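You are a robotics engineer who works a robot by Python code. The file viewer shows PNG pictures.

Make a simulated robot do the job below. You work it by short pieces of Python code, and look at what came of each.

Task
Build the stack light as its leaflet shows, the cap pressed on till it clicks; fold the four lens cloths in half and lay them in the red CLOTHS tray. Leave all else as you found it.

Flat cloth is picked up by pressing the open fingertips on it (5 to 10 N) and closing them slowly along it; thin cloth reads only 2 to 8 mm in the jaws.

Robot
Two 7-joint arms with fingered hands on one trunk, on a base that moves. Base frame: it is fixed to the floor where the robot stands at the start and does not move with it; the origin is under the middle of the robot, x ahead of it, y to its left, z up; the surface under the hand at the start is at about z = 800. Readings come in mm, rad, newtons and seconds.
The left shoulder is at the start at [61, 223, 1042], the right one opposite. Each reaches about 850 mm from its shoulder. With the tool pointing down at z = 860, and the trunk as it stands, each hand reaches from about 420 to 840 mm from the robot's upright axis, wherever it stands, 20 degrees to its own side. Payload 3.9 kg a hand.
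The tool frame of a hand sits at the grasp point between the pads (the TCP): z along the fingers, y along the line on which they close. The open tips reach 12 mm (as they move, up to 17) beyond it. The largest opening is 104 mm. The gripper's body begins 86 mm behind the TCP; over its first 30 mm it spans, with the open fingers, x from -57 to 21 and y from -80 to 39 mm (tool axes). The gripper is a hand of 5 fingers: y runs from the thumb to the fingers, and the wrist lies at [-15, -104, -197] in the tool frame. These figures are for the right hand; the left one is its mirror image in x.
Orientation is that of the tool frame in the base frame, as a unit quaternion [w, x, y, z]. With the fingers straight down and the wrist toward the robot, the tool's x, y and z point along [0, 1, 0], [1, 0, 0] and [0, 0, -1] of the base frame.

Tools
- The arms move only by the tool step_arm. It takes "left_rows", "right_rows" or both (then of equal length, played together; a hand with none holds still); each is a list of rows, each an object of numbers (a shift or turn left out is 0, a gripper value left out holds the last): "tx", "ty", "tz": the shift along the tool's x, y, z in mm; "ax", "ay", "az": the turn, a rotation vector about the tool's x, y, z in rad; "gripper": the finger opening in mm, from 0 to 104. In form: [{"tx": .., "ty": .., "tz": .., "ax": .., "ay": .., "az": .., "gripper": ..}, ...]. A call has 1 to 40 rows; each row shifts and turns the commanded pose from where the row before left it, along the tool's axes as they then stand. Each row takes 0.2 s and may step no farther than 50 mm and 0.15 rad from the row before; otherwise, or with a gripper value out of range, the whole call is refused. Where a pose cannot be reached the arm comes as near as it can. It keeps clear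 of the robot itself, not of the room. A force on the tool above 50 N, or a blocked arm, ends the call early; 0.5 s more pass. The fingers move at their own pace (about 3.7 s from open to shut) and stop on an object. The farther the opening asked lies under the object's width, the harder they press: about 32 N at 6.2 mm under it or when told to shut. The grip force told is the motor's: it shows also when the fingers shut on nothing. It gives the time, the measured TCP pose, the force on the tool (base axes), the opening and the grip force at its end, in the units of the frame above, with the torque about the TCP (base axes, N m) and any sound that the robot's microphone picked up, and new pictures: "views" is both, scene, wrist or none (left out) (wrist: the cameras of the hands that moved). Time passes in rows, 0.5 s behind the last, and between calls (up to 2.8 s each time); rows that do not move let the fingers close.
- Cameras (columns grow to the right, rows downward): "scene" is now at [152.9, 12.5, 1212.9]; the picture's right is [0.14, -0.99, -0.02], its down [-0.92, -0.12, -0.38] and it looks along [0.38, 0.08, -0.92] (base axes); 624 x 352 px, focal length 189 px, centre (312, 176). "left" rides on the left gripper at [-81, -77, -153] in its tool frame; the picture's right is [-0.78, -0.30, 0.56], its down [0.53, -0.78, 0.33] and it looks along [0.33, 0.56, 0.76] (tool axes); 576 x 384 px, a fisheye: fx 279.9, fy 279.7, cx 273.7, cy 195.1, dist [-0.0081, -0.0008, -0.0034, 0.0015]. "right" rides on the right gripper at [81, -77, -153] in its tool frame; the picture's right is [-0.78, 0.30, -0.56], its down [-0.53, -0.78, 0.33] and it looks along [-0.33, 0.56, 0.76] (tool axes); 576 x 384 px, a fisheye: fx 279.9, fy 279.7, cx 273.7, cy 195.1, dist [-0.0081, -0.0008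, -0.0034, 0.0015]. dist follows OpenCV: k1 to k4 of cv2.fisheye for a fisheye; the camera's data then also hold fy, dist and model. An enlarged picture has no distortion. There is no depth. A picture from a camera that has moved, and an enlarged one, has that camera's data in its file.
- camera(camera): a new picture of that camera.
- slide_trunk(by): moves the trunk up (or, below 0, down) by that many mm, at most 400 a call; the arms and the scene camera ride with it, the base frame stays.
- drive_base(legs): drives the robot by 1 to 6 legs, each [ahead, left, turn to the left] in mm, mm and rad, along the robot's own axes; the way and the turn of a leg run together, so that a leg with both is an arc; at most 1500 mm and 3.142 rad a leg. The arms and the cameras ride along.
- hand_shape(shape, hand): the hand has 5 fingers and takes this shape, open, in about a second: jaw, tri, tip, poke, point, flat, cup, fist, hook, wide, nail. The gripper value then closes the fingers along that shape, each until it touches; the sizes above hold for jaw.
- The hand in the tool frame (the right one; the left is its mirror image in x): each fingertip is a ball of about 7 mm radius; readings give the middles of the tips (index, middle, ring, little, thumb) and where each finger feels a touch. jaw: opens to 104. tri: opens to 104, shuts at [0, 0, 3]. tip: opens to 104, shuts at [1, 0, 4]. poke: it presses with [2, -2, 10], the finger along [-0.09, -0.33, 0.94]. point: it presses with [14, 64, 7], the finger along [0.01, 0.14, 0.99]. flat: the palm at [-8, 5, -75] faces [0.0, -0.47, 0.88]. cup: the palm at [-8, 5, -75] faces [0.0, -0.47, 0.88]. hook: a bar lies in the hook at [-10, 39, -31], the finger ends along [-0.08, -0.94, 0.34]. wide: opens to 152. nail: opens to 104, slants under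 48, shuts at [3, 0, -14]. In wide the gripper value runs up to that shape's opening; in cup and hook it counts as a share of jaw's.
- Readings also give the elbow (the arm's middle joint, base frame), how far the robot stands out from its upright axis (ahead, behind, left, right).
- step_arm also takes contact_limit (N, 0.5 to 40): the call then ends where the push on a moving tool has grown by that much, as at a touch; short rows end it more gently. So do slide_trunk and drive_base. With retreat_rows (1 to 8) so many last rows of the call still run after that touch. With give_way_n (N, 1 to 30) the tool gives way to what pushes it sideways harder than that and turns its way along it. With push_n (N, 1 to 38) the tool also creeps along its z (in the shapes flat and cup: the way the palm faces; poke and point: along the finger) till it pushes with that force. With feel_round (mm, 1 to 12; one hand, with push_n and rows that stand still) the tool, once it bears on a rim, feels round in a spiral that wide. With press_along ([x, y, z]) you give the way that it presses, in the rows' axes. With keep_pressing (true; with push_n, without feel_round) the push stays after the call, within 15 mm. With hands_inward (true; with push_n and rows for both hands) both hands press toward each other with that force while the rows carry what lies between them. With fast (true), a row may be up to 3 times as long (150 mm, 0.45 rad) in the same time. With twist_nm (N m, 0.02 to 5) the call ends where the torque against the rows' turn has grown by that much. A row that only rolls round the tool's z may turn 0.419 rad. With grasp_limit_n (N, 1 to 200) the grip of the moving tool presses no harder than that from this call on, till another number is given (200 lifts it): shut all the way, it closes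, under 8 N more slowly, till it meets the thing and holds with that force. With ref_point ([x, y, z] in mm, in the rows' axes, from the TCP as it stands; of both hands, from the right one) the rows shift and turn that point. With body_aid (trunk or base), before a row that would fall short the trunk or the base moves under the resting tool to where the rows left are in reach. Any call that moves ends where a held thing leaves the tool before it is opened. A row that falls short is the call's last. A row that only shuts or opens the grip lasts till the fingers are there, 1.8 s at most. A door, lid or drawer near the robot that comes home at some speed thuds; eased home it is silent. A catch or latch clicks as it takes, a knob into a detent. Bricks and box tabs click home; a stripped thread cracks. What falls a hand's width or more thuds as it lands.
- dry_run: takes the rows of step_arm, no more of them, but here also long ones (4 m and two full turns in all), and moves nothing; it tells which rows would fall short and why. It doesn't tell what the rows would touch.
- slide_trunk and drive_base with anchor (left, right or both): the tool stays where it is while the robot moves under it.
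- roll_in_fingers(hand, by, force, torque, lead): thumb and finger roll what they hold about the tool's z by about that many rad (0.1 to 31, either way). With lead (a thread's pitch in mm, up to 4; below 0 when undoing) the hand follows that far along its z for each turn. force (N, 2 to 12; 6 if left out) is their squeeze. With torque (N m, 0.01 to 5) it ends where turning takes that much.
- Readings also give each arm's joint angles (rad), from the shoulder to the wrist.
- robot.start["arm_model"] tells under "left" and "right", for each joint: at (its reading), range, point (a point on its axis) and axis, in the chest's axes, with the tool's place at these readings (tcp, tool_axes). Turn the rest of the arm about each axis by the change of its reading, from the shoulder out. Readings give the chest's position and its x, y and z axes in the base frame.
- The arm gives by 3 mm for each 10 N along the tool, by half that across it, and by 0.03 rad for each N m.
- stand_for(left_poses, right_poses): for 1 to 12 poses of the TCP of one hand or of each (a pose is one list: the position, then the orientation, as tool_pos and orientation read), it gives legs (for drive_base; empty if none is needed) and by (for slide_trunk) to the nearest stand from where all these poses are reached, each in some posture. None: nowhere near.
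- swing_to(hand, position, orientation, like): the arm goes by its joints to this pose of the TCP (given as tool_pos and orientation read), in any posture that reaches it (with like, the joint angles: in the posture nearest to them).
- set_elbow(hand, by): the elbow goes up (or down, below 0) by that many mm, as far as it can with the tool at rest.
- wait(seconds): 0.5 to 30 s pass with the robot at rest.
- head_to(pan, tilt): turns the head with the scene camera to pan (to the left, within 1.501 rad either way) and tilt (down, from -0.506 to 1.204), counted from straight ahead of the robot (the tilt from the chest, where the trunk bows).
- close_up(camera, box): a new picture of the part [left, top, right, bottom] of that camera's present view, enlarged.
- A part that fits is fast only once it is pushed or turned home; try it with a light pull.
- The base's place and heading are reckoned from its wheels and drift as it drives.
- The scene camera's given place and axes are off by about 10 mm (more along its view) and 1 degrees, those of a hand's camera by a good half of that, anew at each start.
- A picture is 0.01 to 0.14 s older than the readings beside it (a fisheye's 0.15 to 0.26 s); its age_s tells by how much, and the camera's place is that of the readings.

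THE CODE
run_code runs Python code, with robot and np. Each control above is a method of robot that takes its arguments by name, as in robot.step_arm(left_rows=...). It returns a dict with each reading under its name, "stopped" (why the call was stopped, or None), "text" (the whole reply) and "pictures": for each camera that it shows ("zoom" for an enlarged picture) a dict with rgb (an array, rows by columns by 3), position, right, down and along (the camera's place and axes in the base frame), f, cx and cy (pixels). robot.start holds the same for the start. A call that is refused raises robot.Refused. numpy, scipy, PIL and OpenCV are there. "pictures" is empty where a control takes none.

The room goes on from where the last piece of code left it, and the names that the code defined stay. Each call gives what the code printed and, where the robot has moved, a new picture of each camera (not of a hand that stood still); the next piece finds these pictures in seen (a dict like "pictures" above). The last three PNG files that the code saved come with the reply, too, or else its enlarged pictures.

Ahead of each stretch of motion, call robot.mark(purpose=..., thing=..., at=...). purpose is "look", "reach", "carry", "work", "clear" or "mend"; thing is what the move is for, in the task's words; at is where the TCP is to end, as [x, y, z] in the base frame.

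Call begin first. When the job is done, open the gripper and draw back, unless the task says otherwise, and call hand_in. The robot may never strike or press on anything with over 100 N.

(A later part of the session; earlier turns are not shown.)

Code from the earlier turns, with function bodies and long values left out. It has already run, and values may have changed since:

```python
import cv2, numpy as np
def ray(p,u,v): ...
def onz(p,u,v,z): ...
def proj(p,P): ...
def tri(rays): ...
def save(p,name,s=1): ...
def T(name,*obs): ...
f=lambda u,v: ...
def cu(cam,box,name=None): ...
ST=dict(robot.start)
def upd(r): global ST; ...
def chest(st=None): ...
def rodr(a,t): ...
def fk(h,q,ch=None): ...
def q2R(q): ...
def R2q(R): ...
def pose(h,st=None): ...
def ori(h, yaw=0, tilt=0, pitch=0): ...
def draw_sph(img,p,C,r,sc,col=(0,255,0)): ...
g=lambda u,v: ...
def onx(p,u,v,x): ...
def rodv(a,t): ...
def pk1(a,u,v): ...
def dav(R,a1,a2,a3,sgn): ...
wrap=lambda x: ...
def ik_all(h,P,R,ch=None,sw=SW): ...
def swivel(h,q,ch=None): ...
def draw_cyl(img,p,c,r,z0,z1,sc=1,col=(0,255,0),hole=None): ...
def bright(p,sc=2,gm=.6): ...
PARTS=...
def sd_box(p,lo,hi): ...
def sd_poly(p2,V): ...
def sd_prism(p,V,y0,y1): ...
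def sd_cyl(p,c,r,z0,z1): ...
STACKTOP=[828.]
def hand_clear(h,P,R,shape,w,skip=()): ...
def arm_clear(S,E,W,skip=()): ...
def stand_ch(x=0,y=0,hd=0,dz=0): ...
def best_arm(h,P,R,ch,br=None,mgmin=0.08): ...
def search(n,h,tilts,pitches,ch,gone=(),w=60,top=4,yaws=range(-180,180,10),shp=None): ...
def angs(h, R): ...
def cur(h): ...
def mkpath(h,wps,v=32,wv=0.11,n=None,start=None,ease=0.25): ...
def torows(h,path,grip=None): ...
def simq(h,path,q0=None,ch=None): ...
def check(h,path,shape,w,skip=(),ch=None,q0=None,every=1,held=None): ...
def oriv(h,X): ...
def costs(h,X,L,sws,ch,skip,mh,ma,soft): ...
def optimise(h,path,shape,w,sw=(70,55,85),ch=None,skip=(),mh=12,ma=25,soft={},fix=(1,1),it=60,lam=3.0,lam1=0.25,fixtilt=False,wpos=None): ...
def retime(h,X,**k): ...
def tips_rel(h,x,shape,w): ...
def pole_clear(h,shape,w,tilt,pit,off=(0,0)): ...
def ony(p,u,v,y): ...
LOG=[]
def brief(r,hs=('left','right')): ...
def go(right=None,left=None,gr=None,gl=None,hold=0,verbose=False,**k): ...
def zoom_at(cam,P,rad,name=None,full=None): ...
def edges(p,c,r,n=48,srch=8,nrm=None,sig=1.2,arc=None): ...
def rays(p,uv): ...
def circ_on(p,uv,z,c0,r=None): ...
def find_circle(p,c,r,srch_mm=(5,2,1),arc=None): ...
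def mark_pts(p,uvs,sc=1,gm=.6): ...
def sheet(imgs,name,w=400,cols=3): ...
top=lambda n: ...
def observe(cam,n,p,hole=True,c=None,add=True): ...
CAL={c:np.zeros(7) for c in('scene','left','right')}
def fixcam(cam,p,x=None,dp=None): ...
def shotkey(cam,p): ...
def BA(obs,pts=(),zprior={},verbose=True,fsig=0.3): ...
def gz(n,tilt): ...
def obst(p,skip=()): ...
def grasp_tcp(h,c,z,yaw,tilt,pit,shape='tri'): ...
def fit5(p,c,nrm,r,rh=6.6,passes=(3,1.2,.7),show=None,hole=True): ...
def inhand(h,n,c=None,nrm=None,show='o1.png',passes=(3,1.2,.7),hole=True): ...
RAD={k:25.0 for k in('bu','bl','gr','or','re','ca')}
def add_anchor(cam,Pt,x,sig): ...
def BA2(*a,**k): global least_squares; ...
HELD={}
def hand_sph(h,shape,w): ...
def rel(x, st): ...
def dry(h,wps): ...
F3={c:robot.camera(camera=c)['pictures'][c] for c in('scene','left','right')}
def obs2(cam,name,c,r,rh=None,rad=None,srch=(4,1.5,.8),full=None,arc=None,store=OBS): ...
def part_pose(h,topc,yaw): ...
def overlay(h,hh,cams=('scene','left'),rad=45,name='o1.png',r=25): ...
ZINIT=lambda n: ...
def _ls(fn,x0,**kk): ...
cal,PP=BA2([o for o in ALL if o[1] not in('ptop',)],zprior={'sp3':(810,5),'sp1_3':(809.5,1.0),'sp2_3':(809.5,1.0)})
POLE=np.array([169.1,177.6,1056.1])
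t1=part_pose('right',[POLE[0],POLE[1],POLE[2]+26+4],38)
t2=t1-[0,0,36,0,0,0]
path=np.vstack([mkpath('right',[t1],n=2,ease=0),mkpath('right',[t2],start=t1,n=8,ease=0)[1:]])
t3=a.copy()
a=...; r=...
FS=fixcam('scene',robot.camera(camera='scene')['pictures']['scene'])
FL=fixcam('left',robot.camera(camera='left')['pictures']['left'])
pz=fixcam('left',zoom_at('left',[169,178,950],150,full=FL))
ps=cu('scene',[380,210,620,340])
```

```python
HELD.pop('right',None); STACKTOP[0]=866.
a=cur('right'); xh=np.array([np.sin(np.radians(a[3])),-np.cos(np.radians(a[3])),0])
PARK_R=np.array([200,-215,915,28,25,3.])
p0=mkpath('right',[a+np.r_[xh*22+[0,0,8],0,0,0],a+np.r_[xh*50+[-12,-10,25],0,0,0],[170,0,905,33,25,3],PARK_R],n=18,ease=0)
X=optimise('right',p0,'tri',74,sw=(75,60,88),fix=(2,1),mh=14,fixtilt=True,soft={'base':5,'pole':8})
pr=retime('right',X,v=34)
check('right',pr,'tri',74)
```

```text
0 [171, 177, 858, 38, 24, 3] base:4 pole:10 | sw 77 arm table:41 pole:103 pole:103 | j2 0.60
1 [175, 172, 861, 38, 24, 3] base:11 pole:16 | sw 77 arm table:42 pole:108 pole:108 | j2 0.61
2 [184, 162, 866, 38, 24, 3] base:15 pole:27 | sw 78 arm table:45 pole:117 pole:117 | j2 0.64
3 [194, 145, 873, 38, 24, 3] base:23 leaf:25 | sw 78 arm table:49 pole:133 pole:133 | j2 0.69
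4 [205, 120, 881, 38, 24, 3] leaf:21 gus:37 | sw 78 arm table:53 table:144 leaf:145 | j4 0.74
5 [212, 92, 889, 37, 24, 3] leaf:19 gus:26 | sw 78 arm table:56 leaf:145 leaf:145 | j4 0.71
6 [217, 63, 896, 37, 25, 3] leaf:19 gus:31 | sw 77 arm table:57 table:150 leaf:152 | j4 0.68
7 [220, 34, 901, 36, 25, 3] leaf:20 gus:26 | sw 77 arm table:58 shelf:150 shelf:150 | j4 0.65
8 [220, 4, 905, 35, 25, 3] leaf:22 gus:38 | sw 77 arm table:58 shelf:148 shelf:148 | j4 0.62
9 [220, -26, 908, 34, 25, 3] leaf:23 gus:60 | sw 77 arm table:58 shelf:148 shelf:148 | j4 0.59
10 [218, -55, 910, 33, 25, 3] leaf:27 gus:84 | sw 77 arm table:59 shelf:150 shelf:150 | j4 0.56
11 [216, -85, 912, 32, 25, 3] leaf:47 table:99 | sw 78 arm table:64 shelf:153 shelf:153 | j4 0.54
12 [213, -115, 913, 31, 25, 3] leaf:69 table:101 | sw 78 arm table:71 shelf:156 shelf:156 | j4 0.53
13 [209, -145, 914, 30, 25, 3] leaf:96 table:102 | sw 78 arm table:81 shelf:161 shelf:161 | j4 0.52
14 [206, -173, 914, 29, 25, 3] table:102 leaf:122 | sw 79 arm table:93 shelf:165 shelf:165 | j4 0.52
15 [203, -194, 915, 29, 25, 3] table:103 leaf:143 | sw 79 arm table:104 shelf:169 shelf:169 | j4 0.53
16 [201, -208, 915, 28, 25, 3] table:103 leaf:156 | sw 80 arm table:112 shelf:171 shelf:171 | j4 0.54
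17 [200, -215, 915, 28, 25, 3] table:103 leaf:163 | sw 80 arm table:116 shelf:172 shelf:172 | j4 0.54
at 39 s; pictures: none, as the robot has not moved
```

```python
def release(h,path,w,**k):
    rows=[dict(gripper=float(w))]+torows(h,path)
    r=upd(robot.step_arm(**{h+'_rows':rows},**k)); LOG.append(r); brief(r,[h])
    for ln in r['text'].split('\n'):
        if not ln.startswith(('clock','left_','right_','trunk travel','robot x','stands out','chest ','head pan')): print('   >',ln)
    return r
robot.mark(purpose='clear',thing='buzzer (beige ring of the stack light)',at=[200,-215,915])
r=release('right',pr,72)
robot.mark(purpose='reach',thing='first spacer',at=[133,308,810])
r=upd(robot.hand_shape(shape='tip',hand='left')); print(r['left_fingertips'],r['left_grip_width'])
F={c:robot.camera(camera=c)['pictures'][c] for c in('scene','left')}
p=cu('left',[130,130,330,370]); q=fixcam('left',p); img=bright(p,2); P,R=pose('left')
for t in ST['left_fingertips']: draw_sph(img,q,P+R@t,7,2,(255,0,0))
save(img,'o1.png')
tmp=[];imgs=[]
obs2('left','b',[*POLE[:2],866],25,full=F,store=tmp); obs2('scene','b',[*POLE[:2],866],25,full=F,store=tmp)
obs2('left','p',POLE,3,full=F,store=tmp,rad=12,srch=(1.2,.5)); obs2('scene','p',POLE,3,full=F,store=tmp,rad=12,srch=(1.2,.5))
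sheet(imgs,'o2.png',400,4)
```

```text
t 44.5 stopped: None | base [-271.3, 3.9, -0.003] chest [-246.4, 3.4, 1048.5] [0.9838, -0.0045, -0.1791]
   right [199.3, -215.1, 914.8, 27.9, 24.7, 3.2] F [0.3, 0.0, 0.5] T [-0.03, 0.05, 0.05] w 72.9 ff 0.1 sw 80 E [-97.0, -528.0, 1019.0] q [1.477, 1.267, -1.115, 1.986, 1.805, -1.004, 0.3]
   > right joints allow a turn about the tool's z of: [3.142, -2.967]
[[-0.2, 58.0, 1.3], [8.7, -2.8, -42.5], [25.1, -8.3, -51.1], [36.3, -8.5, -53.9], [-0.6, -58.8, 1.8]] 97.8
left b [168.9 177.1 866. ] r 24.91 n 43 e 0.03
scene b [169.  176.7 866. ] r 24.89 n 44 e 0.04
left p [ 168.5  177.7 1056.1] r 3.01 n 46 e 0.03
scene p [ 169.2  178.1 1056.1] r 2.98 n 47 e 0.02
at 48 s; pictures: scene, right, left, o1.png, o2.png
```

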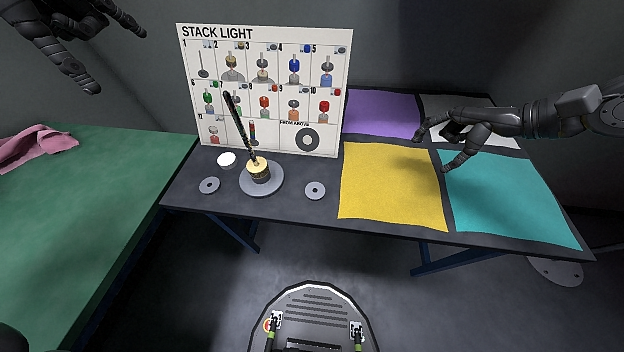

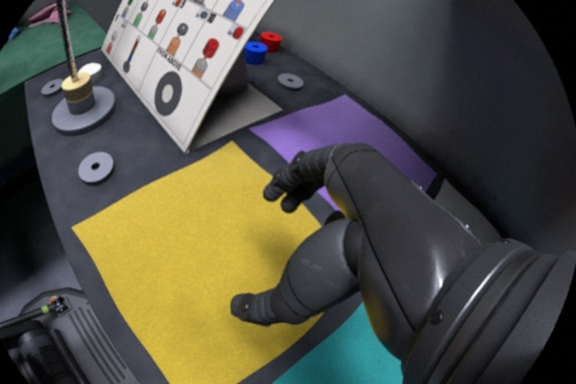

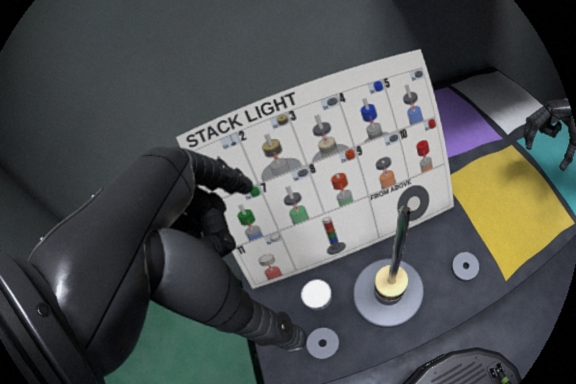

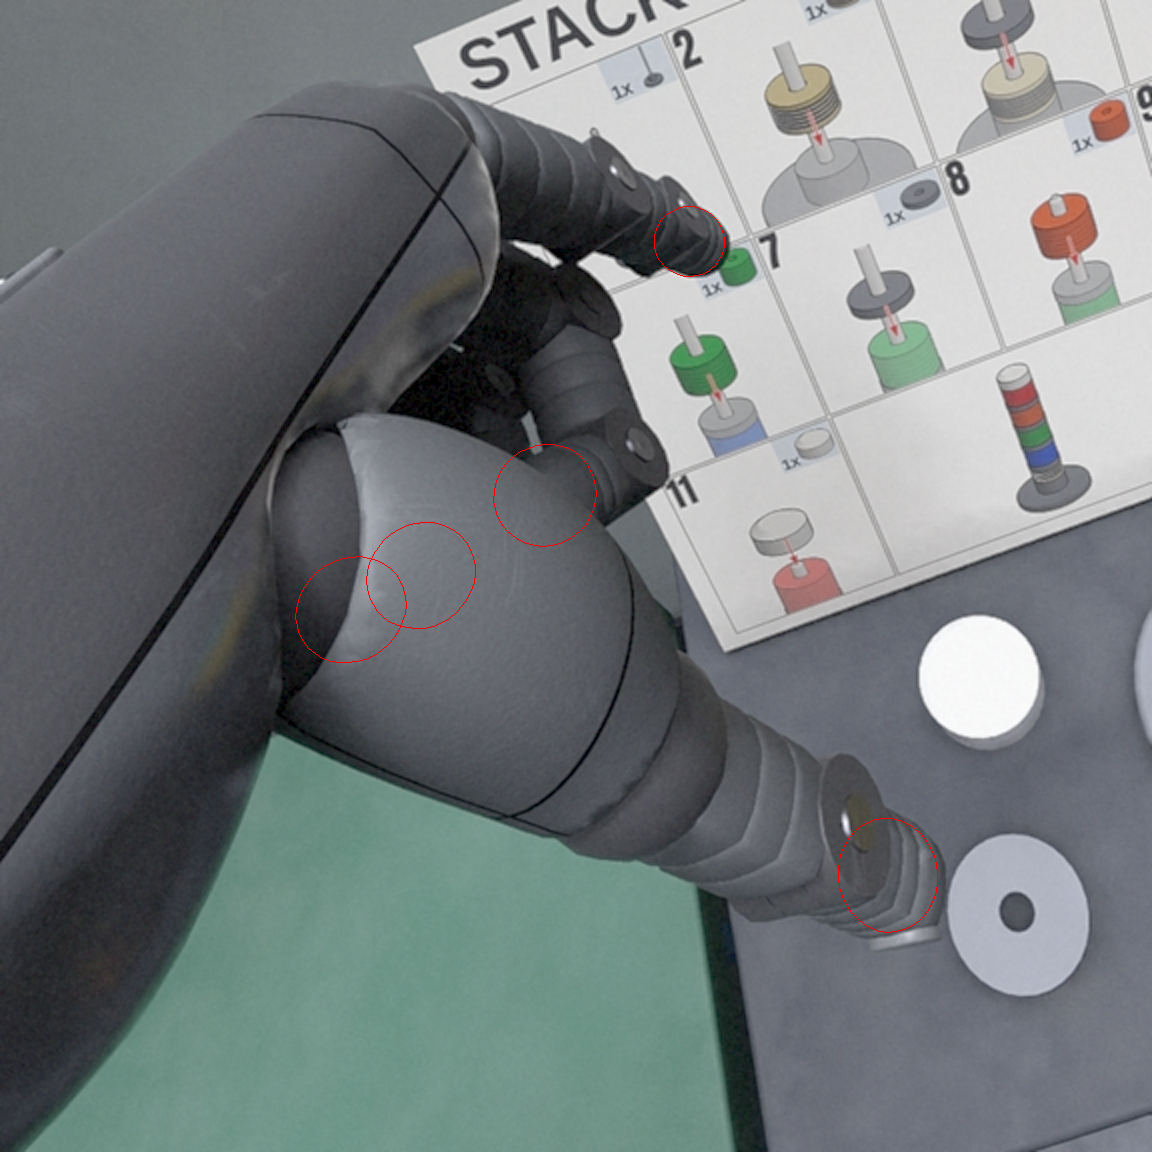

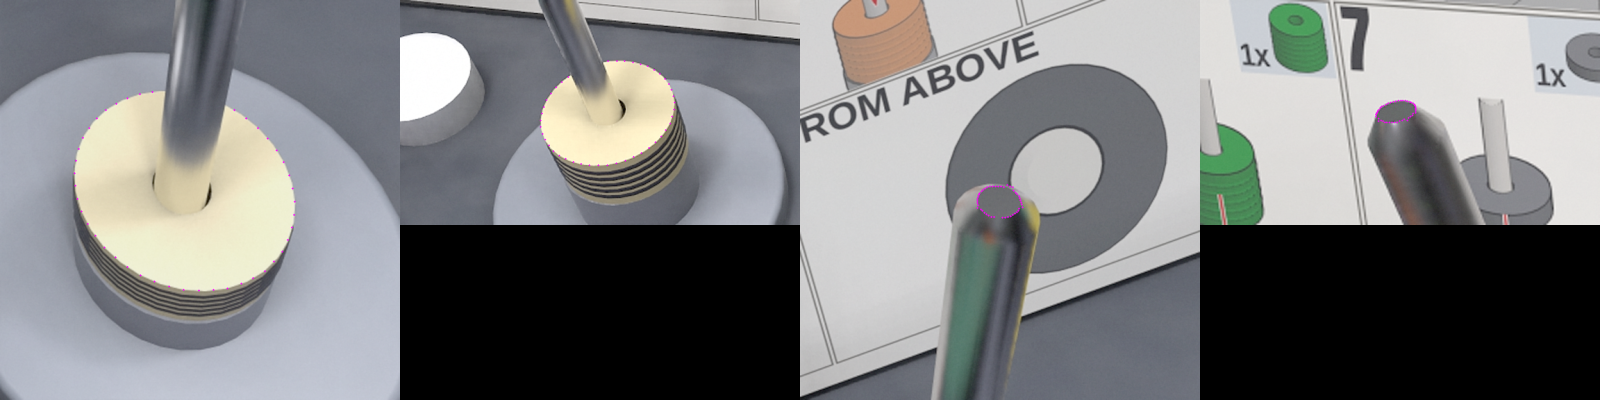

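```python
P,R=pose('left')
for nm,uv,xx in(('DIP',(640,443),1.),('DIP rim',(668,470),1.),('PIP',(592,298),1.),('idxPIP',(620,172),-14),('idxDIP',(687,203),-10),('thumbIP',(855,822),-10)):
    o,d=ray(q,(uv[0]+.5)/2-.5,(uv[1]+.5)/2-.5); o=R.T@(o-P); d=R.T@d; print(nm,(o+d*(xx-o[0])/d[0]).round(1))
def hs_new(h,shape,w):
    yt=w/2+7; L=[]
    def ch(pts):
        for (a,ra),(b,rb) in zip(pts[:-1],pts[1:]):
            for t in np.linspace(0,1,4): L.append([*(np.array(a)*(1-t)+np.array(b)*t),ra*(1-t)+rb*t])
    return L
def grasp_tcp(h,c,z,yaw,tilt,pit,dx=0,zt=3.0):
    sg=1 if h=='right' else -1
    R=ori(h,yaw,tilt,pit); off=R@np.array([0,-1,zt]); xh=R[:,0]*sg; xh[2]=0; xh/=np.linalg.norm(xh)
    return np.array([c[0]-off[0]-dx*xh[0],c[1]-off[1]-dx*xh[1],z,yaw,tilt,pit])
for yaw in(-70,-60,-50,-40,-30,-20):
    x=grasp_tcp('left',PARTS['sp1'],810,yaw,27,0,2);R=ori('left',*x[3:]); c=hand_clear('left',x[:3],R,'tip',68,('sp1',)); a=best_arm('left',x[:3],R,chest())
    print(yaw,{k:round(c[k]) for k in sorted(c,key=c.get)[:5]},a and (round(a[0]),a[1],a[2],a[3].round(2)))
```

```text
DIP [  1.    4.7 -28.7]
DIP rim [  1.    1.2 -23.4]
PIP [  1.   31.2 -32.2]
idxPIP [-14.   45.  -37.3]
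idxDIP [-10.   54.1 -12.3]
thumbIP [-10.  -53.9 -18.6]
-70 {'cap': -6, 'table': 1, 'base': 24, 'foot': 26, 'leaf': 29} (97, 'leaf', 110, array([-1.01,  1.95,  0.87,  1.62, -0.61,  1.21,  2.13]))
-60 {'table': 1, 'cap': 2, 'foot': 27, 'base': 28, 'leaf': 29} (119, 'leaf', 110, array([-0.9 ,  1.88,  0.75,  1.69, -0.61,  1.08,  2.24]))
-50 {'table': 1, 'cap': 12, 'foot': 29, 'leaf': 32, 'base': 33} (140, 'leaf', 110, array([-0.73,  1.82,  0.58,  1.78, -0.64,  0.95,  2.37]))
-40 {'table': 1, 'cap': 8, 'foot': 34, 'leaf': 36, 'base': 39} (145, 'table', 100, array([-1.03,  1.67,  0.98,  1.87, -0.87,  0.91,  2.66]))
-30 {'table': 1, 'cap': 4, 'foot': 39, 'leaf': 42, 'base': 45} (144, 'table', 100, array([-0.28,  1.61,  0.22,  1.96, -0.98,  0.78,  2.85]))
-20 {'table': 1, 'cap': 3, 'foot': 41, 'leaf': 43, 'gus': 49} (142, 'table', 120, array([ 0.  ,  1.89, -0.28,  2.05, -0.66,  0.42,  2.74]))
at 48 s; pictures: none, as the robot has not moved
```

```python
GS=grasp_tcp('left',PARTS['sp1'],810,-46,27,0,1.5); PS=GS+[0,0,24,0,0,0]
p0=mkpath('left',[[135,325,950,-30,25,3],PS+[0,2,20,0,0,0],PS],n=14,ease=0)
X=optimise('left',p0,'tip',[98,72,70],sw=(60,45,80),fix=(1,2))
pl=retime('left',X,v=34); gl=np.interp(np.linspace(0,1,len(pl)-1),[0,.5,1],[90,70,70])
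check('left',pl,'tip',gl,every=2)
print(robot.dry_run(left_rows=torows('left',pl))['text'].split('\n')[0])
```

```text
0 [151, 300, 1114, 0, 20, 8] pole:128 leaf:192 | sw 56 arm table:187 table:279 table:285 | j6 0.46
2 [149, 302, 1095, -5, 21, 7] pole:117 leaf:186 | sw 59 arm table:188 table:283 table:285 | j4 0.47
4 [146, 306, 1053, -15, 22, 6] pole:104 leaf:168 | sw 66 arm table:197 pole:273 pole:273 | j4 0.50
6 [142, 310, 1005, -26, 24, 4] pole:100 leaf:149 | sw 74 arm table:205 pole:261 pole:261 | j4 0.55
8 [139, 314, 948, -37, 26, 2] pole:97 base:110 | sw 80 arm table:202 leaf:244 leaf:244 | j4 0.62
10 [136, 314, 887, -44, 27, 0] cap:66 sp1:69 | sw 85 arm table:174 leaf:194 leaf:194 | j5 0.66
12 [135, 311, 842, -46, 27, 0] sp1:27 cap:30 | sw 89 arm table:150 leaf:166 leaf:166 | j5 0.67
13 [135, 310, 834, -46, 27, 0] sp1:19 table:25 | sw 90 arm table:145 leaf:161 leaf:161 | j5 0.67
every row is in reach
at 50 s; pictures: scene
```

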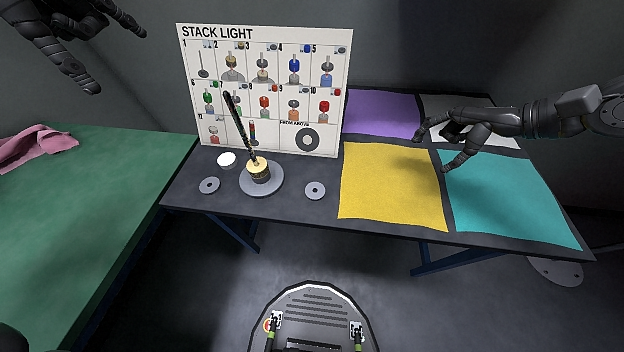

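```python
robot.mark(purpose='reach',thing='first spacer',at=[135,310,810])
r=go(left=pl,gl=gl); print(r['left_fingertips'])
def remeasure(h,n,show='o1.png'):
    global imgs
    imgs=[]; Fh={h:robot.camera(camera=h)['pictures'][h]}; tmp=[]
    c=obs2(h,n,top(n),PARTS[n][2],6.6 if n!='cap' else None,full=Fh,store=tmp,rad=50)
    q=fixcam(h,tmp[0][3]); img=cv2.resize(imgs[-1],None,fx=1.5,fy=1.5); P,R=pose(h)
    for t in ST[h+'_fingertips']: draw_sph(img,q,P+R@t,7,1.5,(255,0,0))
    if show: save(img,show)
    print('moved by',(c[:2]-PARTS[n][:2]).round(1)); return c
c=remeasure('left','sp1')
```

```text
t 53.4 stopped: None | base [-271.3, 3.9, -0.003] chest [-246.3, 3.6, 1048.5] [0.9838, -0.0045, -0.1791]
   left [135.7, 310.7, 834.5, -45.8, 27.0, -0.1] F [0.4, -0.5, -0.3] T [0.01, 0.05, -0.05] w 74.5 ff 0.1 sw 89 E [-152.0, 549.0, 1019.0] q [1.166, 1.449, -1.051, 1.836, 2.182, -1.129, -0.44]
   > left joints allow a turn about the tool's z of: [2.443, -3.491]
[[0.1, 42.0, 3.7], [9.1, -4.1, -46.9], [24.7, -6.4, -55.4], [37.1, -8.8, -61.9], [-0.5, -43.1, 2.9]]
left sp1 [132.2 310.7 810. ] r 25.92 n 48 e 0.04 hole [132.2 310.7] 6.67 e 0.01
moved by [-0.5  2.2]
at 53 s; pictures: scene, left, o1.png
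```

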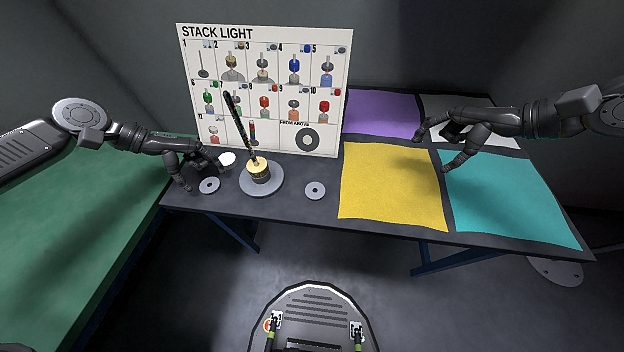

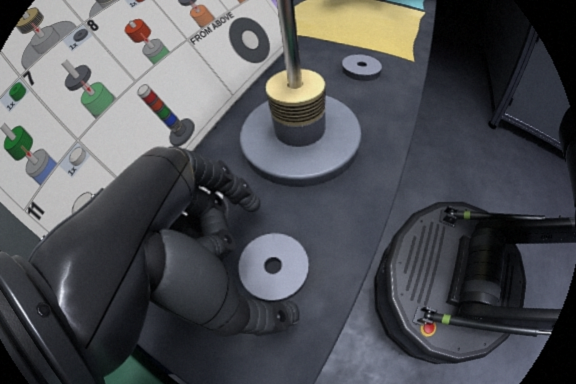

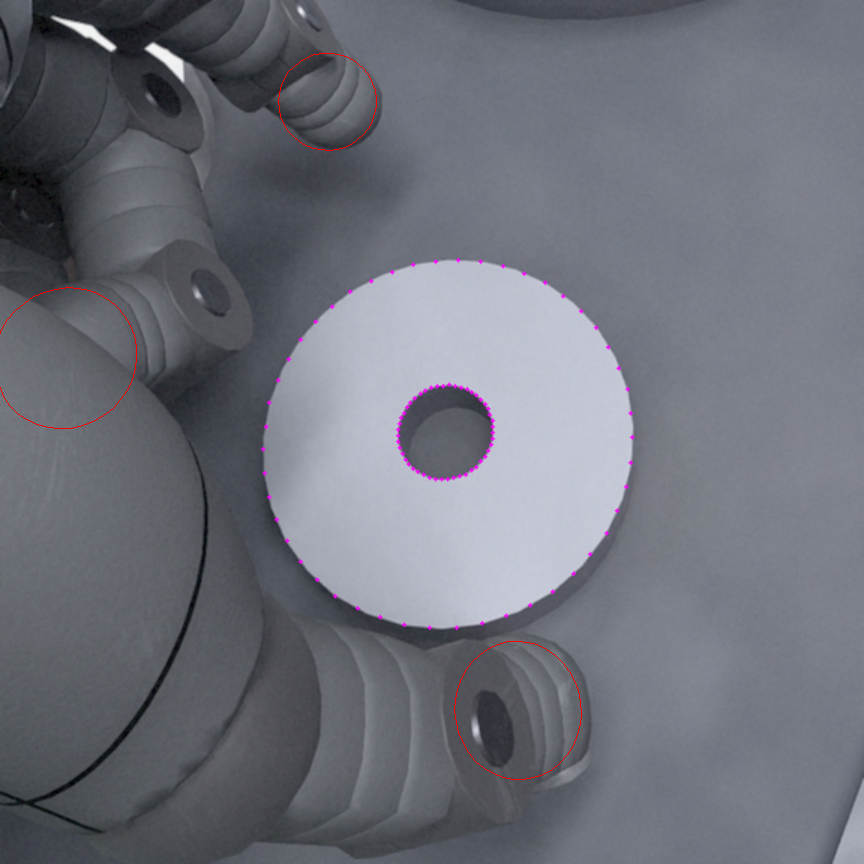

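```python
PARTS['sp1'][:2]=c[:2]
GS=grasp_tcp('left',PARTS['sp1'],810.2,-46,27,0,0.5)
r=go(left=mkpath('left',[GS],n=5),contact_limit=3)
r=upd(robot.step_arm(left_rows=[dict(gripper=0)]+[dict(tx=0)]*2,grasp_limit_n=7)); brief(r,['left']); print(r['left_fingertips'])
c,nr=inhand('left','sp1',top('sp1'))
```

```text
t 55.3 stopped: stopped in row 5 (left hand): the force on the tool changed by as much as was asked; the commanded pose now lies on the row's line, as far along as the tool got | base [-271.3, 4.0, -0.003] chest [-246.6, 3.5, 1048.6] [0.9839, -0.0044, -0.1788]
   left_touch [[-0.4, 24.4, 4.6], None, None, None, [-1.3, -27.2, 3.5]]
   left [134.0, 311.2, 812.4, -46.0, 27.1, -0.2] F [-0.3, -0.9, 1.2] T [0.01, 0.07, -0.06] w 46.9 ff 23.3 sw 91 E [-152.0, 549.0, 1015.0] q [1.122, 1.443, -1.07, 1.826, 2.178, -1.087, -0.483]
   > left joints allow a turn about the tool's z of: [2.443, -3.491]
   > stopped in row 5 (left hand): the force on the tool changed by as much as was asked; the commanded pose now lies on the row's line, as far along as the tool got
t 56.2 stopped: None | base [-271.3, 3.9, -0.003] chest [-246.5, 3.4, 1048.5] [0.9838, -0.0045, -0.179]
   left_mean force [0.03, -0.69, 0.88]
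   left_touch [[1.2, 25.6, 4.4], None, None, None, [0.3, -26.9, 4.6]]
   right_mean force [0.33, -0.17, 0.54]
   left [134.3, 311.1, 812.3, -46.0, 27.1, -0.2] F [0.4, -0.7, 1.0] T [0.01, 0.08, -0.07] w 43.7 ff 7.0 sw 91 E [-152.0, 549.0, 1015.0] q [1.121, 1.443, -1.07, 1.826, 2.18, -1.087, -0.485]
[[-0.3, 30.5, 4.0], [8.4, -2.5, -58.0], [25.7, -5.8, -64.5], [35.6, -7.3, -70.2], [-0.9, -30.7, 3.6]]
left sp1 top centre [132.42 308.98 808.71] axis lean deg [ 0.25 -0.41] inl 0.96 e 0.023 | tool [-1.04 -0.09  4.44] [-0.4566  0.0047 -0.8897]
at 56 s; pictures: scene, left, o1.png
```

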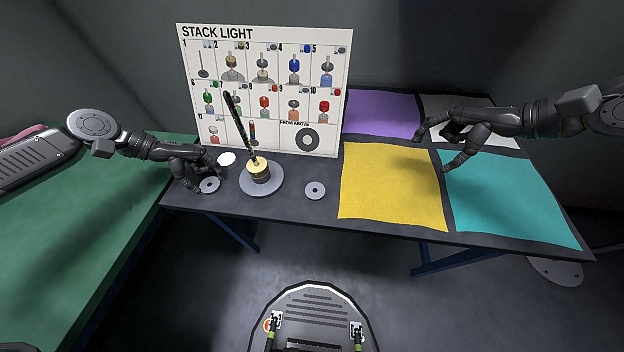

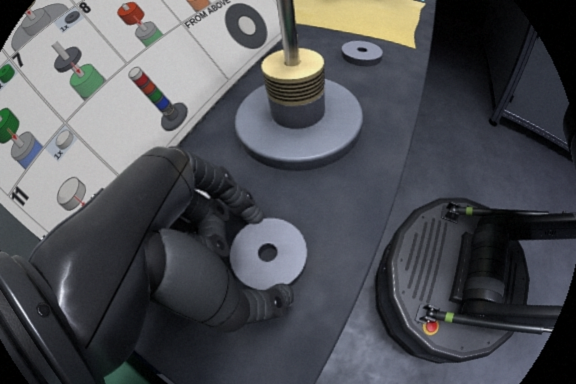

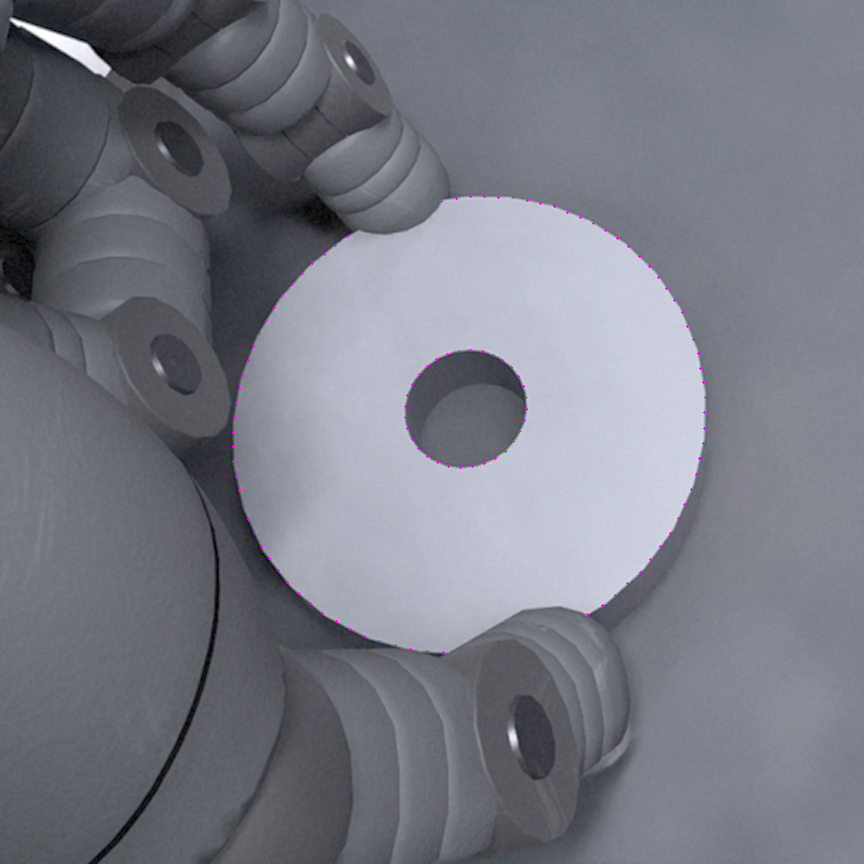

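```python
print([l for l in LOG[-1]['text'].split('\n') if not l.startswith('right_')])
PARTS.pop('sp1'); HELD['left']=(26,10)
def plan_to_pole(h,hh,yaw,shape,gap=8,lift=22,sw=(80,60,100),v=36,via=None):
    tg=part_pose(h,[POLE[0],POLE[1],POLE[2]+hh+gap],yaw); a=cur(h); d=a[:2]-tg[:2]; d/=np.linalg.norm(d)
    wp=([a+[0,0,lift,0,0,0]] if lift else [])+(via or [])+[np.r_[tg[:2]+d*62,tg[2]+6,tg[3:]],np.r_[tg[:2]+d*14,tg[2]+14,tg[3:]],tg]
    p=mkpath(h,wp,v=v); check(h,p,shape,46,every=2); print(robot.dry_run(**{h+'_rows':torows(h,p)})['text'].split('\n')[0]); return p
pl=plan_to_pole('left',10,-42,'tip')
```

```text
['clock: 55.3', 'left_tool_pos: [134.0, 311.2, 812.4]', 'left_orientation: [0.086, 0.901, 0.365, -0.218]', 'left_wrist_force: [-0.3, -0.9, 1.2]', 'left_torque: [0.01, 0.07, -0.06]', 'left_grip_width: 46.9', 'left_finger_force: 23.3', 'left_shape: tip', 'left_fingertips: [[0.1, 27.4, 3.8], [9.4, -3.6, -50.2], [25.7, -6.8, -58.0], [35.9, -8.3, -64.4], [-0.9, -30.7, 3.6]]', 'left_touch: [[-0.4, 24.4, 4.6], -, -, -, [-1.3, -27.2, 3.5]]', 'left_joint angles: [1.122, 1.443, -1.07, 1.826, 2.178, -1.087, -0.483]', 'left_elbow: [-152.0, 549.0, 1015.0]', "left joints allow a turn about the tool's z of: [2.443, -3.491]", 'trunk travel left (down, up): [-167.0, 224.0]', 'robot x, y, heading: [-271.3, 4.0, -0.003]', 'stands out: [550.0, 430.0, 610.0, 600.0]', 'chest position: [-246.6, 3.5, 1048.6]', 'chest axes: [[0.9839, -0.0044, -0.1788], [0.0045, 1.0, -0.0003], [0.1788, -0.0005, 0.9839]]', 'head pan, tilt: [0.098, 0.798]', "stopped in row 5 (left hand): the force on the tool changed by as much as was asked; the commanded pose now lies on the row's line, as far along as the tool got"]
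0 [134, 311, 812, -46, 27, 0] table:-1 cap:18 | sw 91 arm table:131 table:148 table:148 | j5 0.68
2 [134, 311, 841, -46, 27, 0] table:27 cap:31 | sw 89 arm table:148 leaf:166 leaf:166 | j5 0.68
4 [136, 305, 912, -45, 27, 0] pole:84 base:84 | sw 81 arm table:174 leaf:202 leaf:202 | j5 0.67
6 [140, 289, 990, -44, 27, 0] pole:70 base:130 | sw 70 arm table:158 pole:236 pole:236 | j6 0.56
8 [147, 265, 1054, -42, 27, 0] pole:53 leaf:161 | sw 62 arm table:146 table:241 pole:246 | j6 0.44
10 [156, 232, 1086, -42, 27, 0] pole:32 leaf:172 | sw 59 arm table:148 table:233 pole:241 | j6 0.41
12 [170, 186, 1086, -42, 27, 0] pole:19 leaf:161 | sw 60 arm table:144 pole:204 pole:209 | j6 0.47
13 [171, 180, 1078, -42, 27, 0] pole:16 leaf:155 | sw 61 arm table:138 pole:195 pole:199 | j6 0.49
every row is in reach
at 56 s; pictures: scene
```

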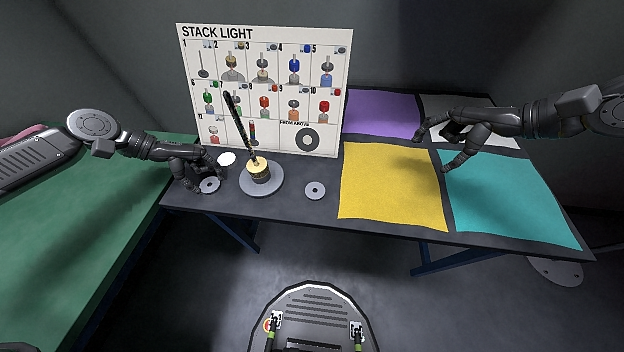

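```python
robot.mark(purpose='carry',thing='first spacer',at=[171,180,880])
pl=retime('left',pl,v=30)
r=go(left=pl)
def verify(h,n,hh,cams=('scene',),show=True):
    c,nr=inhand(h,n,show=None); out=[]
    for cam in cams:
        p=zoom_at(cam,c,42,full=fixcam(cam,robot.camera(camera=cam)['pictures'][cam])); q=fixcam(cam,p)
        c1,n1,fr,e=fit5(q,c,nr,RAD[n[:2]],passes=(3,1.2,.7),hole=n!='cap'); print(' ',cam,c1.round(2),np.degrees(n1[:2]).round(2),'%.2f %.3f'%(fr,e),'bottom off pole',((c1-hh*n1)[:2]-POLE[:2]).round(2)); out.append((c1,n1))
    if show: overlay(h,hh,cams=cams+(h,),r=RAD[n[:2]])
    return c,nr,out
c,nr,out=verify('left','sp1',10)
```

```text
t 60.0 stopped: None | base [-271.3, 4.0, -0.003] chest [-246.1, 3.0, 1049.4] [0.9839, -0.0044, -0.1784]
   left_touch [[-0.3, 24.3, 4.1], None, None, None, [-1.1, -25.8, 4.6]]
   left [170.0, 179.4, 1078.1, -42.3, 27.3, 0.3] F [0.3, -0.3, -0.5] T [-0.02, 0.04, -0.03] w 44.2 ff 7.1 sw 61 E [-10.0, 488.0, 1055.0] q [1.745, 0.977, -0.876, 1.761, 2.032, -1.515, 0.363]
   > left joints allow a turn about the tool's z of: [1.571, -2.618]
left sp1 top centre [ 168.02  177.57 1074.51] axis lean deg [-0.61  0.06] inl 0.94 e 0.029 | tool [-0.94 -0.47  4.33] [-0.464  -0.0051 -0.8858]
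  scene [ 169.55  178.11 1074.54] [-0.72  0.09] 0.93 0.026 bottom off pole [0.58 0.49]
at 60 s; pictures: scene, left, o1.png
```

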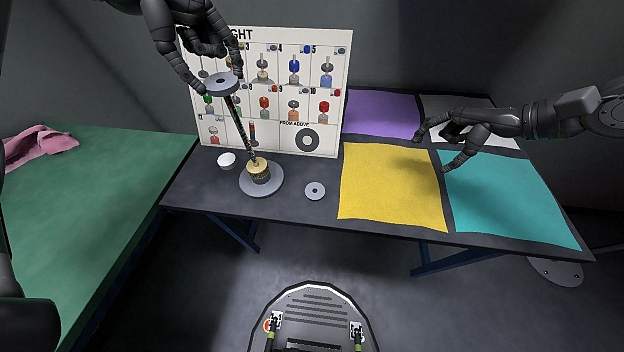

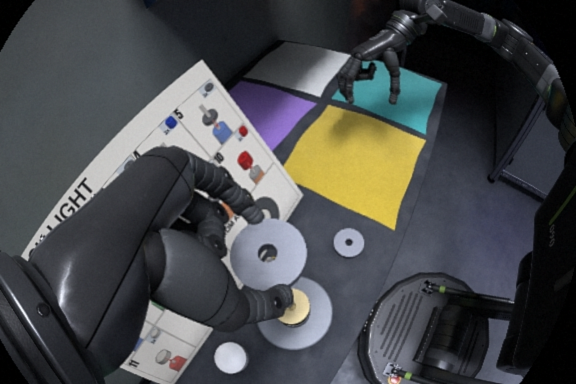

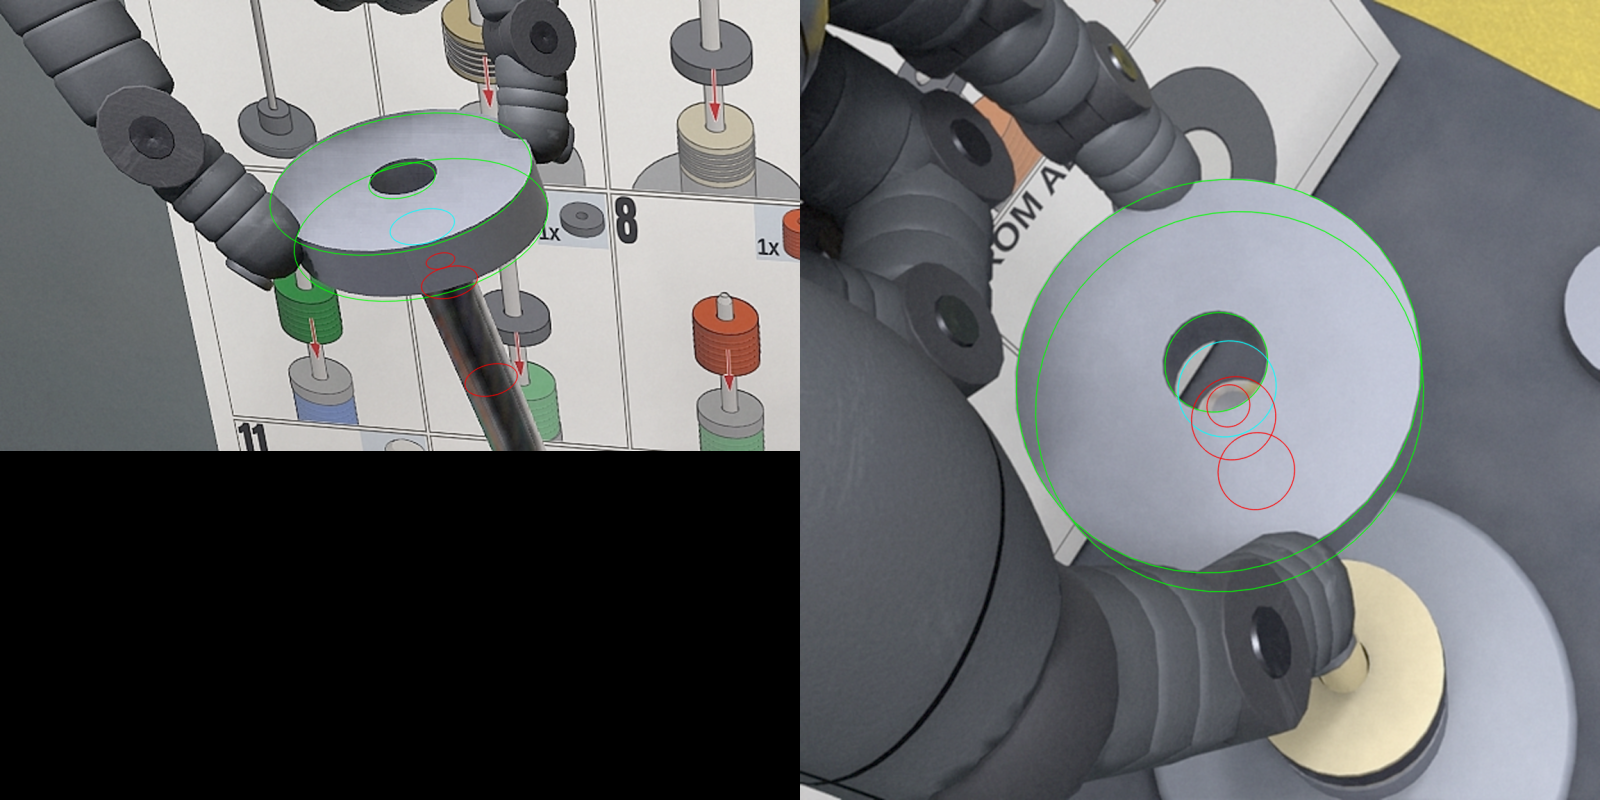

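```python
def thread(h,hh,topc,dxy,seat,maxdown=None,entry=None,lim=4):
    "topc: measured top centre; dxy: lateral correction; seat: height of the stack's top"
    a=cur(h); t1=a+[dxy[0],dxy[1],-3,0,0,0]; ent=entry or (topc[2]-hh-POLE[2])+14
    t2=t1.copy(); t2[2]=a[2]-ent
    path=np.vstack([mkpath(h,[t1],n=1,ease=0),mkpath(h,[t2],start=t1,n=int(np.ceil((ent-3)/5)),ease=0)[1:]])
    r=go(**{h:path},contact_limit=lim)
    if r['stopped']: return r
    down=topc[2]-hh-seat-0.6
    if maxdown: down=min(down,maxdown)
    b=cur(h); t3=b.copy(); t3[2]-=down-ent
    return go(**{h:mkpath(h,[t3],v=17,ease=.2)})
r=thread('left',10,c,(-0.3,-0.3),866)
c,nr=inhand('left','sp1')
```

```text
t 61.4 stopped: None | base [-271.3, 4.0, -0.003] chest [-246.1, 3.1, 1049.4] [0.9839, -0.0044, -0.1784]
   left_touch [[-0.4, 25.0, 4.0], None, None, None, [-1.3, -26.1, 3.9]]
   left [169.6, 179.8, 1055.6, -42.3, 27.3, 0.3] F [0.5, -0.3, -0.5] T [-0.02, 0.06, -0.04] w 44.2 ff 6.6 sw 63 E [-18.0, 494.0, 1044.0] q [1.688, 1.007, -0.878, 1.805, 2.018, -1.471, 0.344]
   > left joints allow a turn about the tool's z of: [1.571, -2.793]
t 64.4 stopped: None | base [-271.3, 3.9, -0.003] chest [-245.9, 3.1, 1048.4] [0.9837, -0.0045, -0.1796]
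   left_touch [[0.1, 24.0, 4.2], None, None, None, [-1.3, -27.1, 3.6]]
   left [170.7, 179.1, 880.0, -41.9, 27.0, 0.5] F [-0.3, -0.1, -0.7] T [-0.03, 0.03, -0.02] w 44.2 ff 6.7 sw 76 E [-67.0, 518.0, 986.0] q [1.295, 1.152, -0.991, 1.981, 1.857, -1.096, 0.14]
   > left joints allow a turn about the tool's z of: [2.793, -3.316]
left sp1 top centre [168.74 177.31 876.25] axis lean deg [-1.37  0.24] inl 0.80 e 0.036 | tool [-0.85 -0.46  4.45] [-0.4651 -0.012  -0.8852]
at 64 s; pictures: scene, left, o1.png
```

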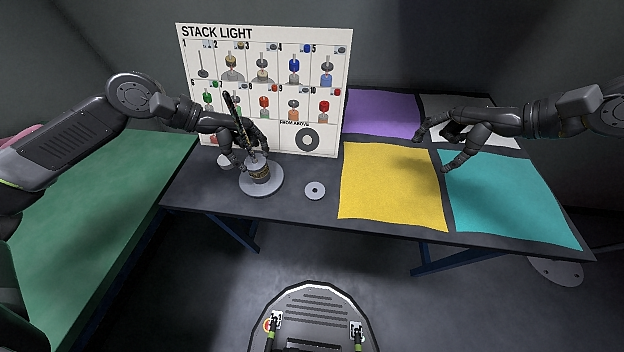

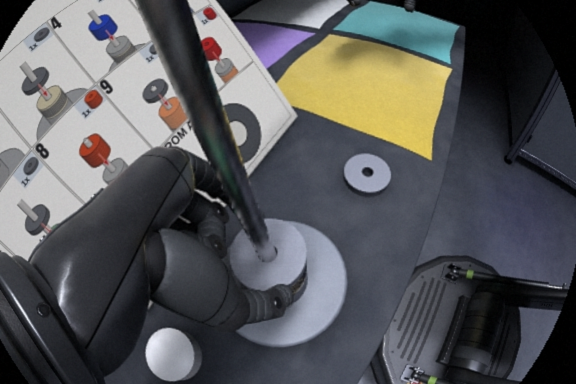

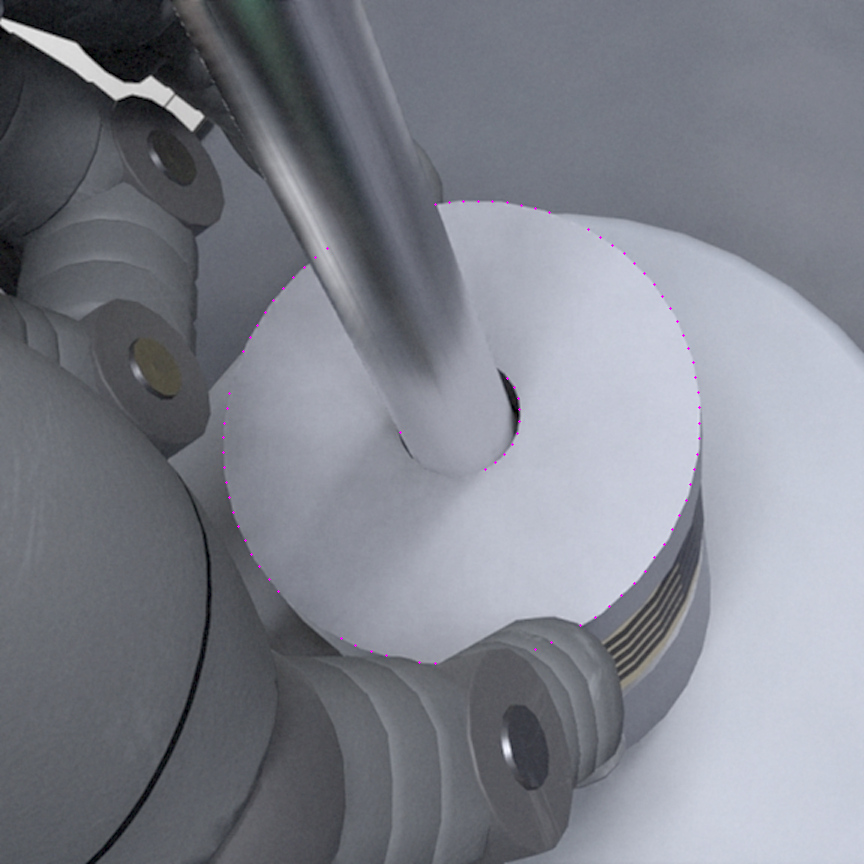

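```python
def hand_overlay(h,cam,shape,w,rad=75,sc=2):
    P,R=pose(h); p=zoom_at(cam,P+R@[0,0,-35],rad,full=fixcam(cam,robot.camera(camera=cam)['pictures'][cam])); q=fixcam(cam,p); img=bright(p,sc,.6)
    for l in hand_sph(h,shape,w)[:-5:1]: draw_sph(img,q,P+R@l[:3],l[3],sc)
    return img,q,bright(p,sc,.6)
i1,q1,b1=hand_overlay('right','scene','tri',72)
save(i1,'o1.png'); save(b1,'o2.png')
```

```text
at 64 s; pictures: o1.png, o2.png
```

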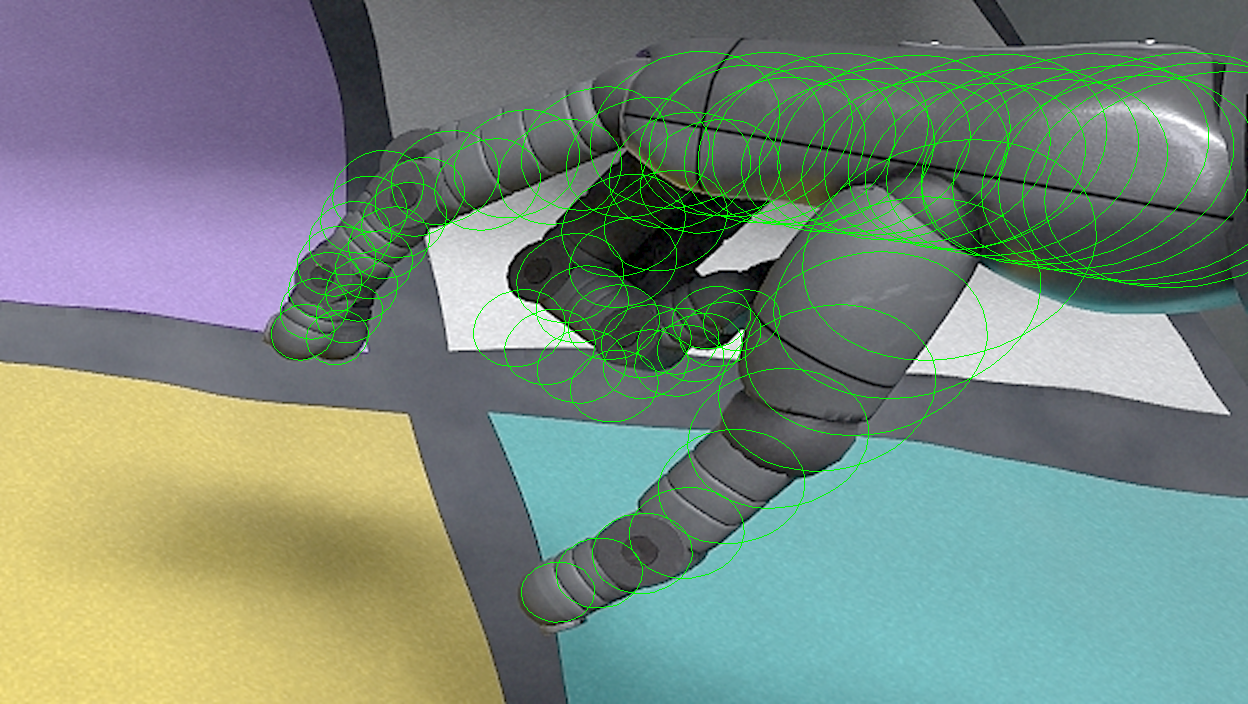

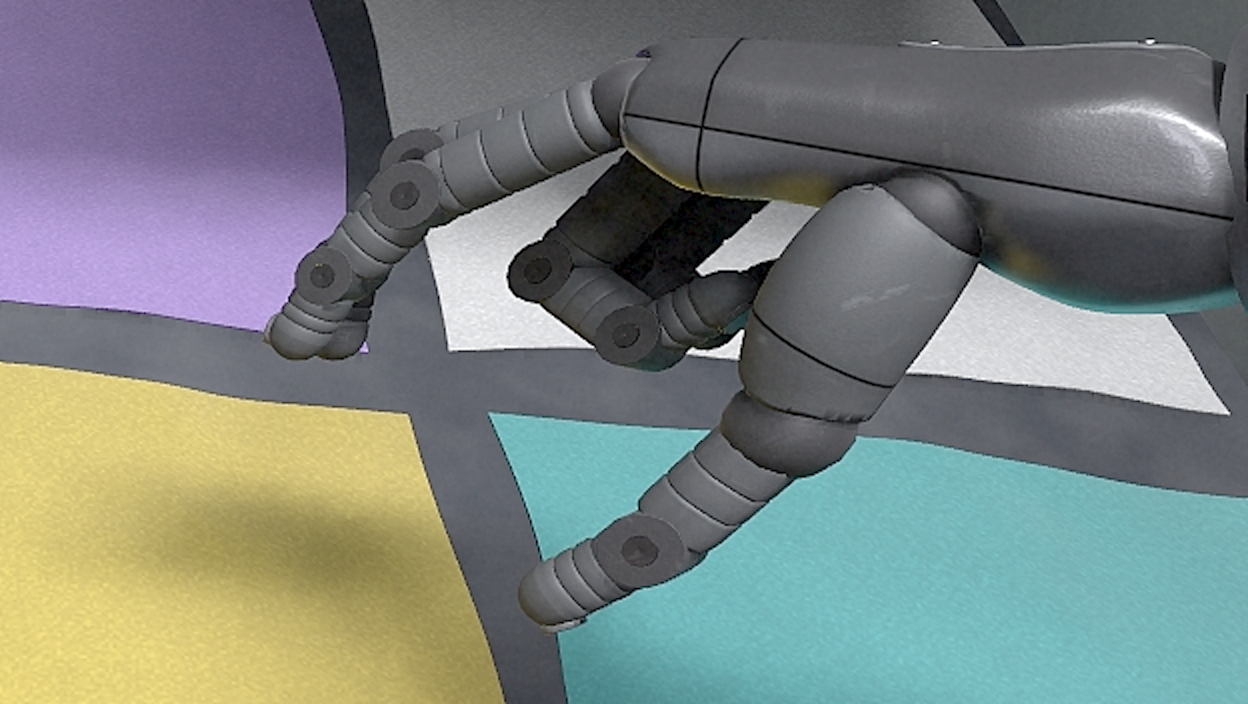

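```python
P,R=pose('right')
for nm,uv,xx in(('iPIP',(404,195),19),('iDIP',(323,274),17),('iMCP',(615,100),14),('mPIP',(417,163),-1),('rPIP',(538,271),-20),('rDIP',(626,335),-19),('lDIP',(660,340),-34),('tIP',(640,551),9),('tMCP',(790,428),2),('tbase',(920,215),6),('palm front',(625,115),22),('palm rear',(1230,217),20)):
    o,d=ray(q1,(uv[0]+.5)/2-.5,(uv[1]+.5)/2-.5); o=R.T@(o-P); d=R.T@d; print(nm,(o+d*(xx-o[0])/d[0]).round(1))
print(ST['right_fingertips'])
```

```text
iPIP [ 19.   46.3 -37.6]
iDIP [ 17.   47.1 -12.5]
iMCP [ 14.   30.5 -77.5]
mPIP [ -1.   58.7 -39. ]
rPIP [-20.   25.1 -35.8]
rDIP [-19.   -0.7 -39.3]
lDIP [-34.   -2.2 -39.8]
tIP [  9.  -47.9 -18.7]
tMCP [  2.  -43.4 -53.1]
tbase [  6.  -25.8 -94.6]
palm front [ 22.   23.4 -78.1]
palm rear [  20.   -60.6 -122.8]
[[9.0, 42.9, 4.4], [-7.8, 42.6, 4.3], [-24.9, -7.2, -55.9], [-37.2, -8.6, -62.0], [-0.7, -44.2, 2.5]]
at 64 s; pictures: none, as the robot has not moved
```

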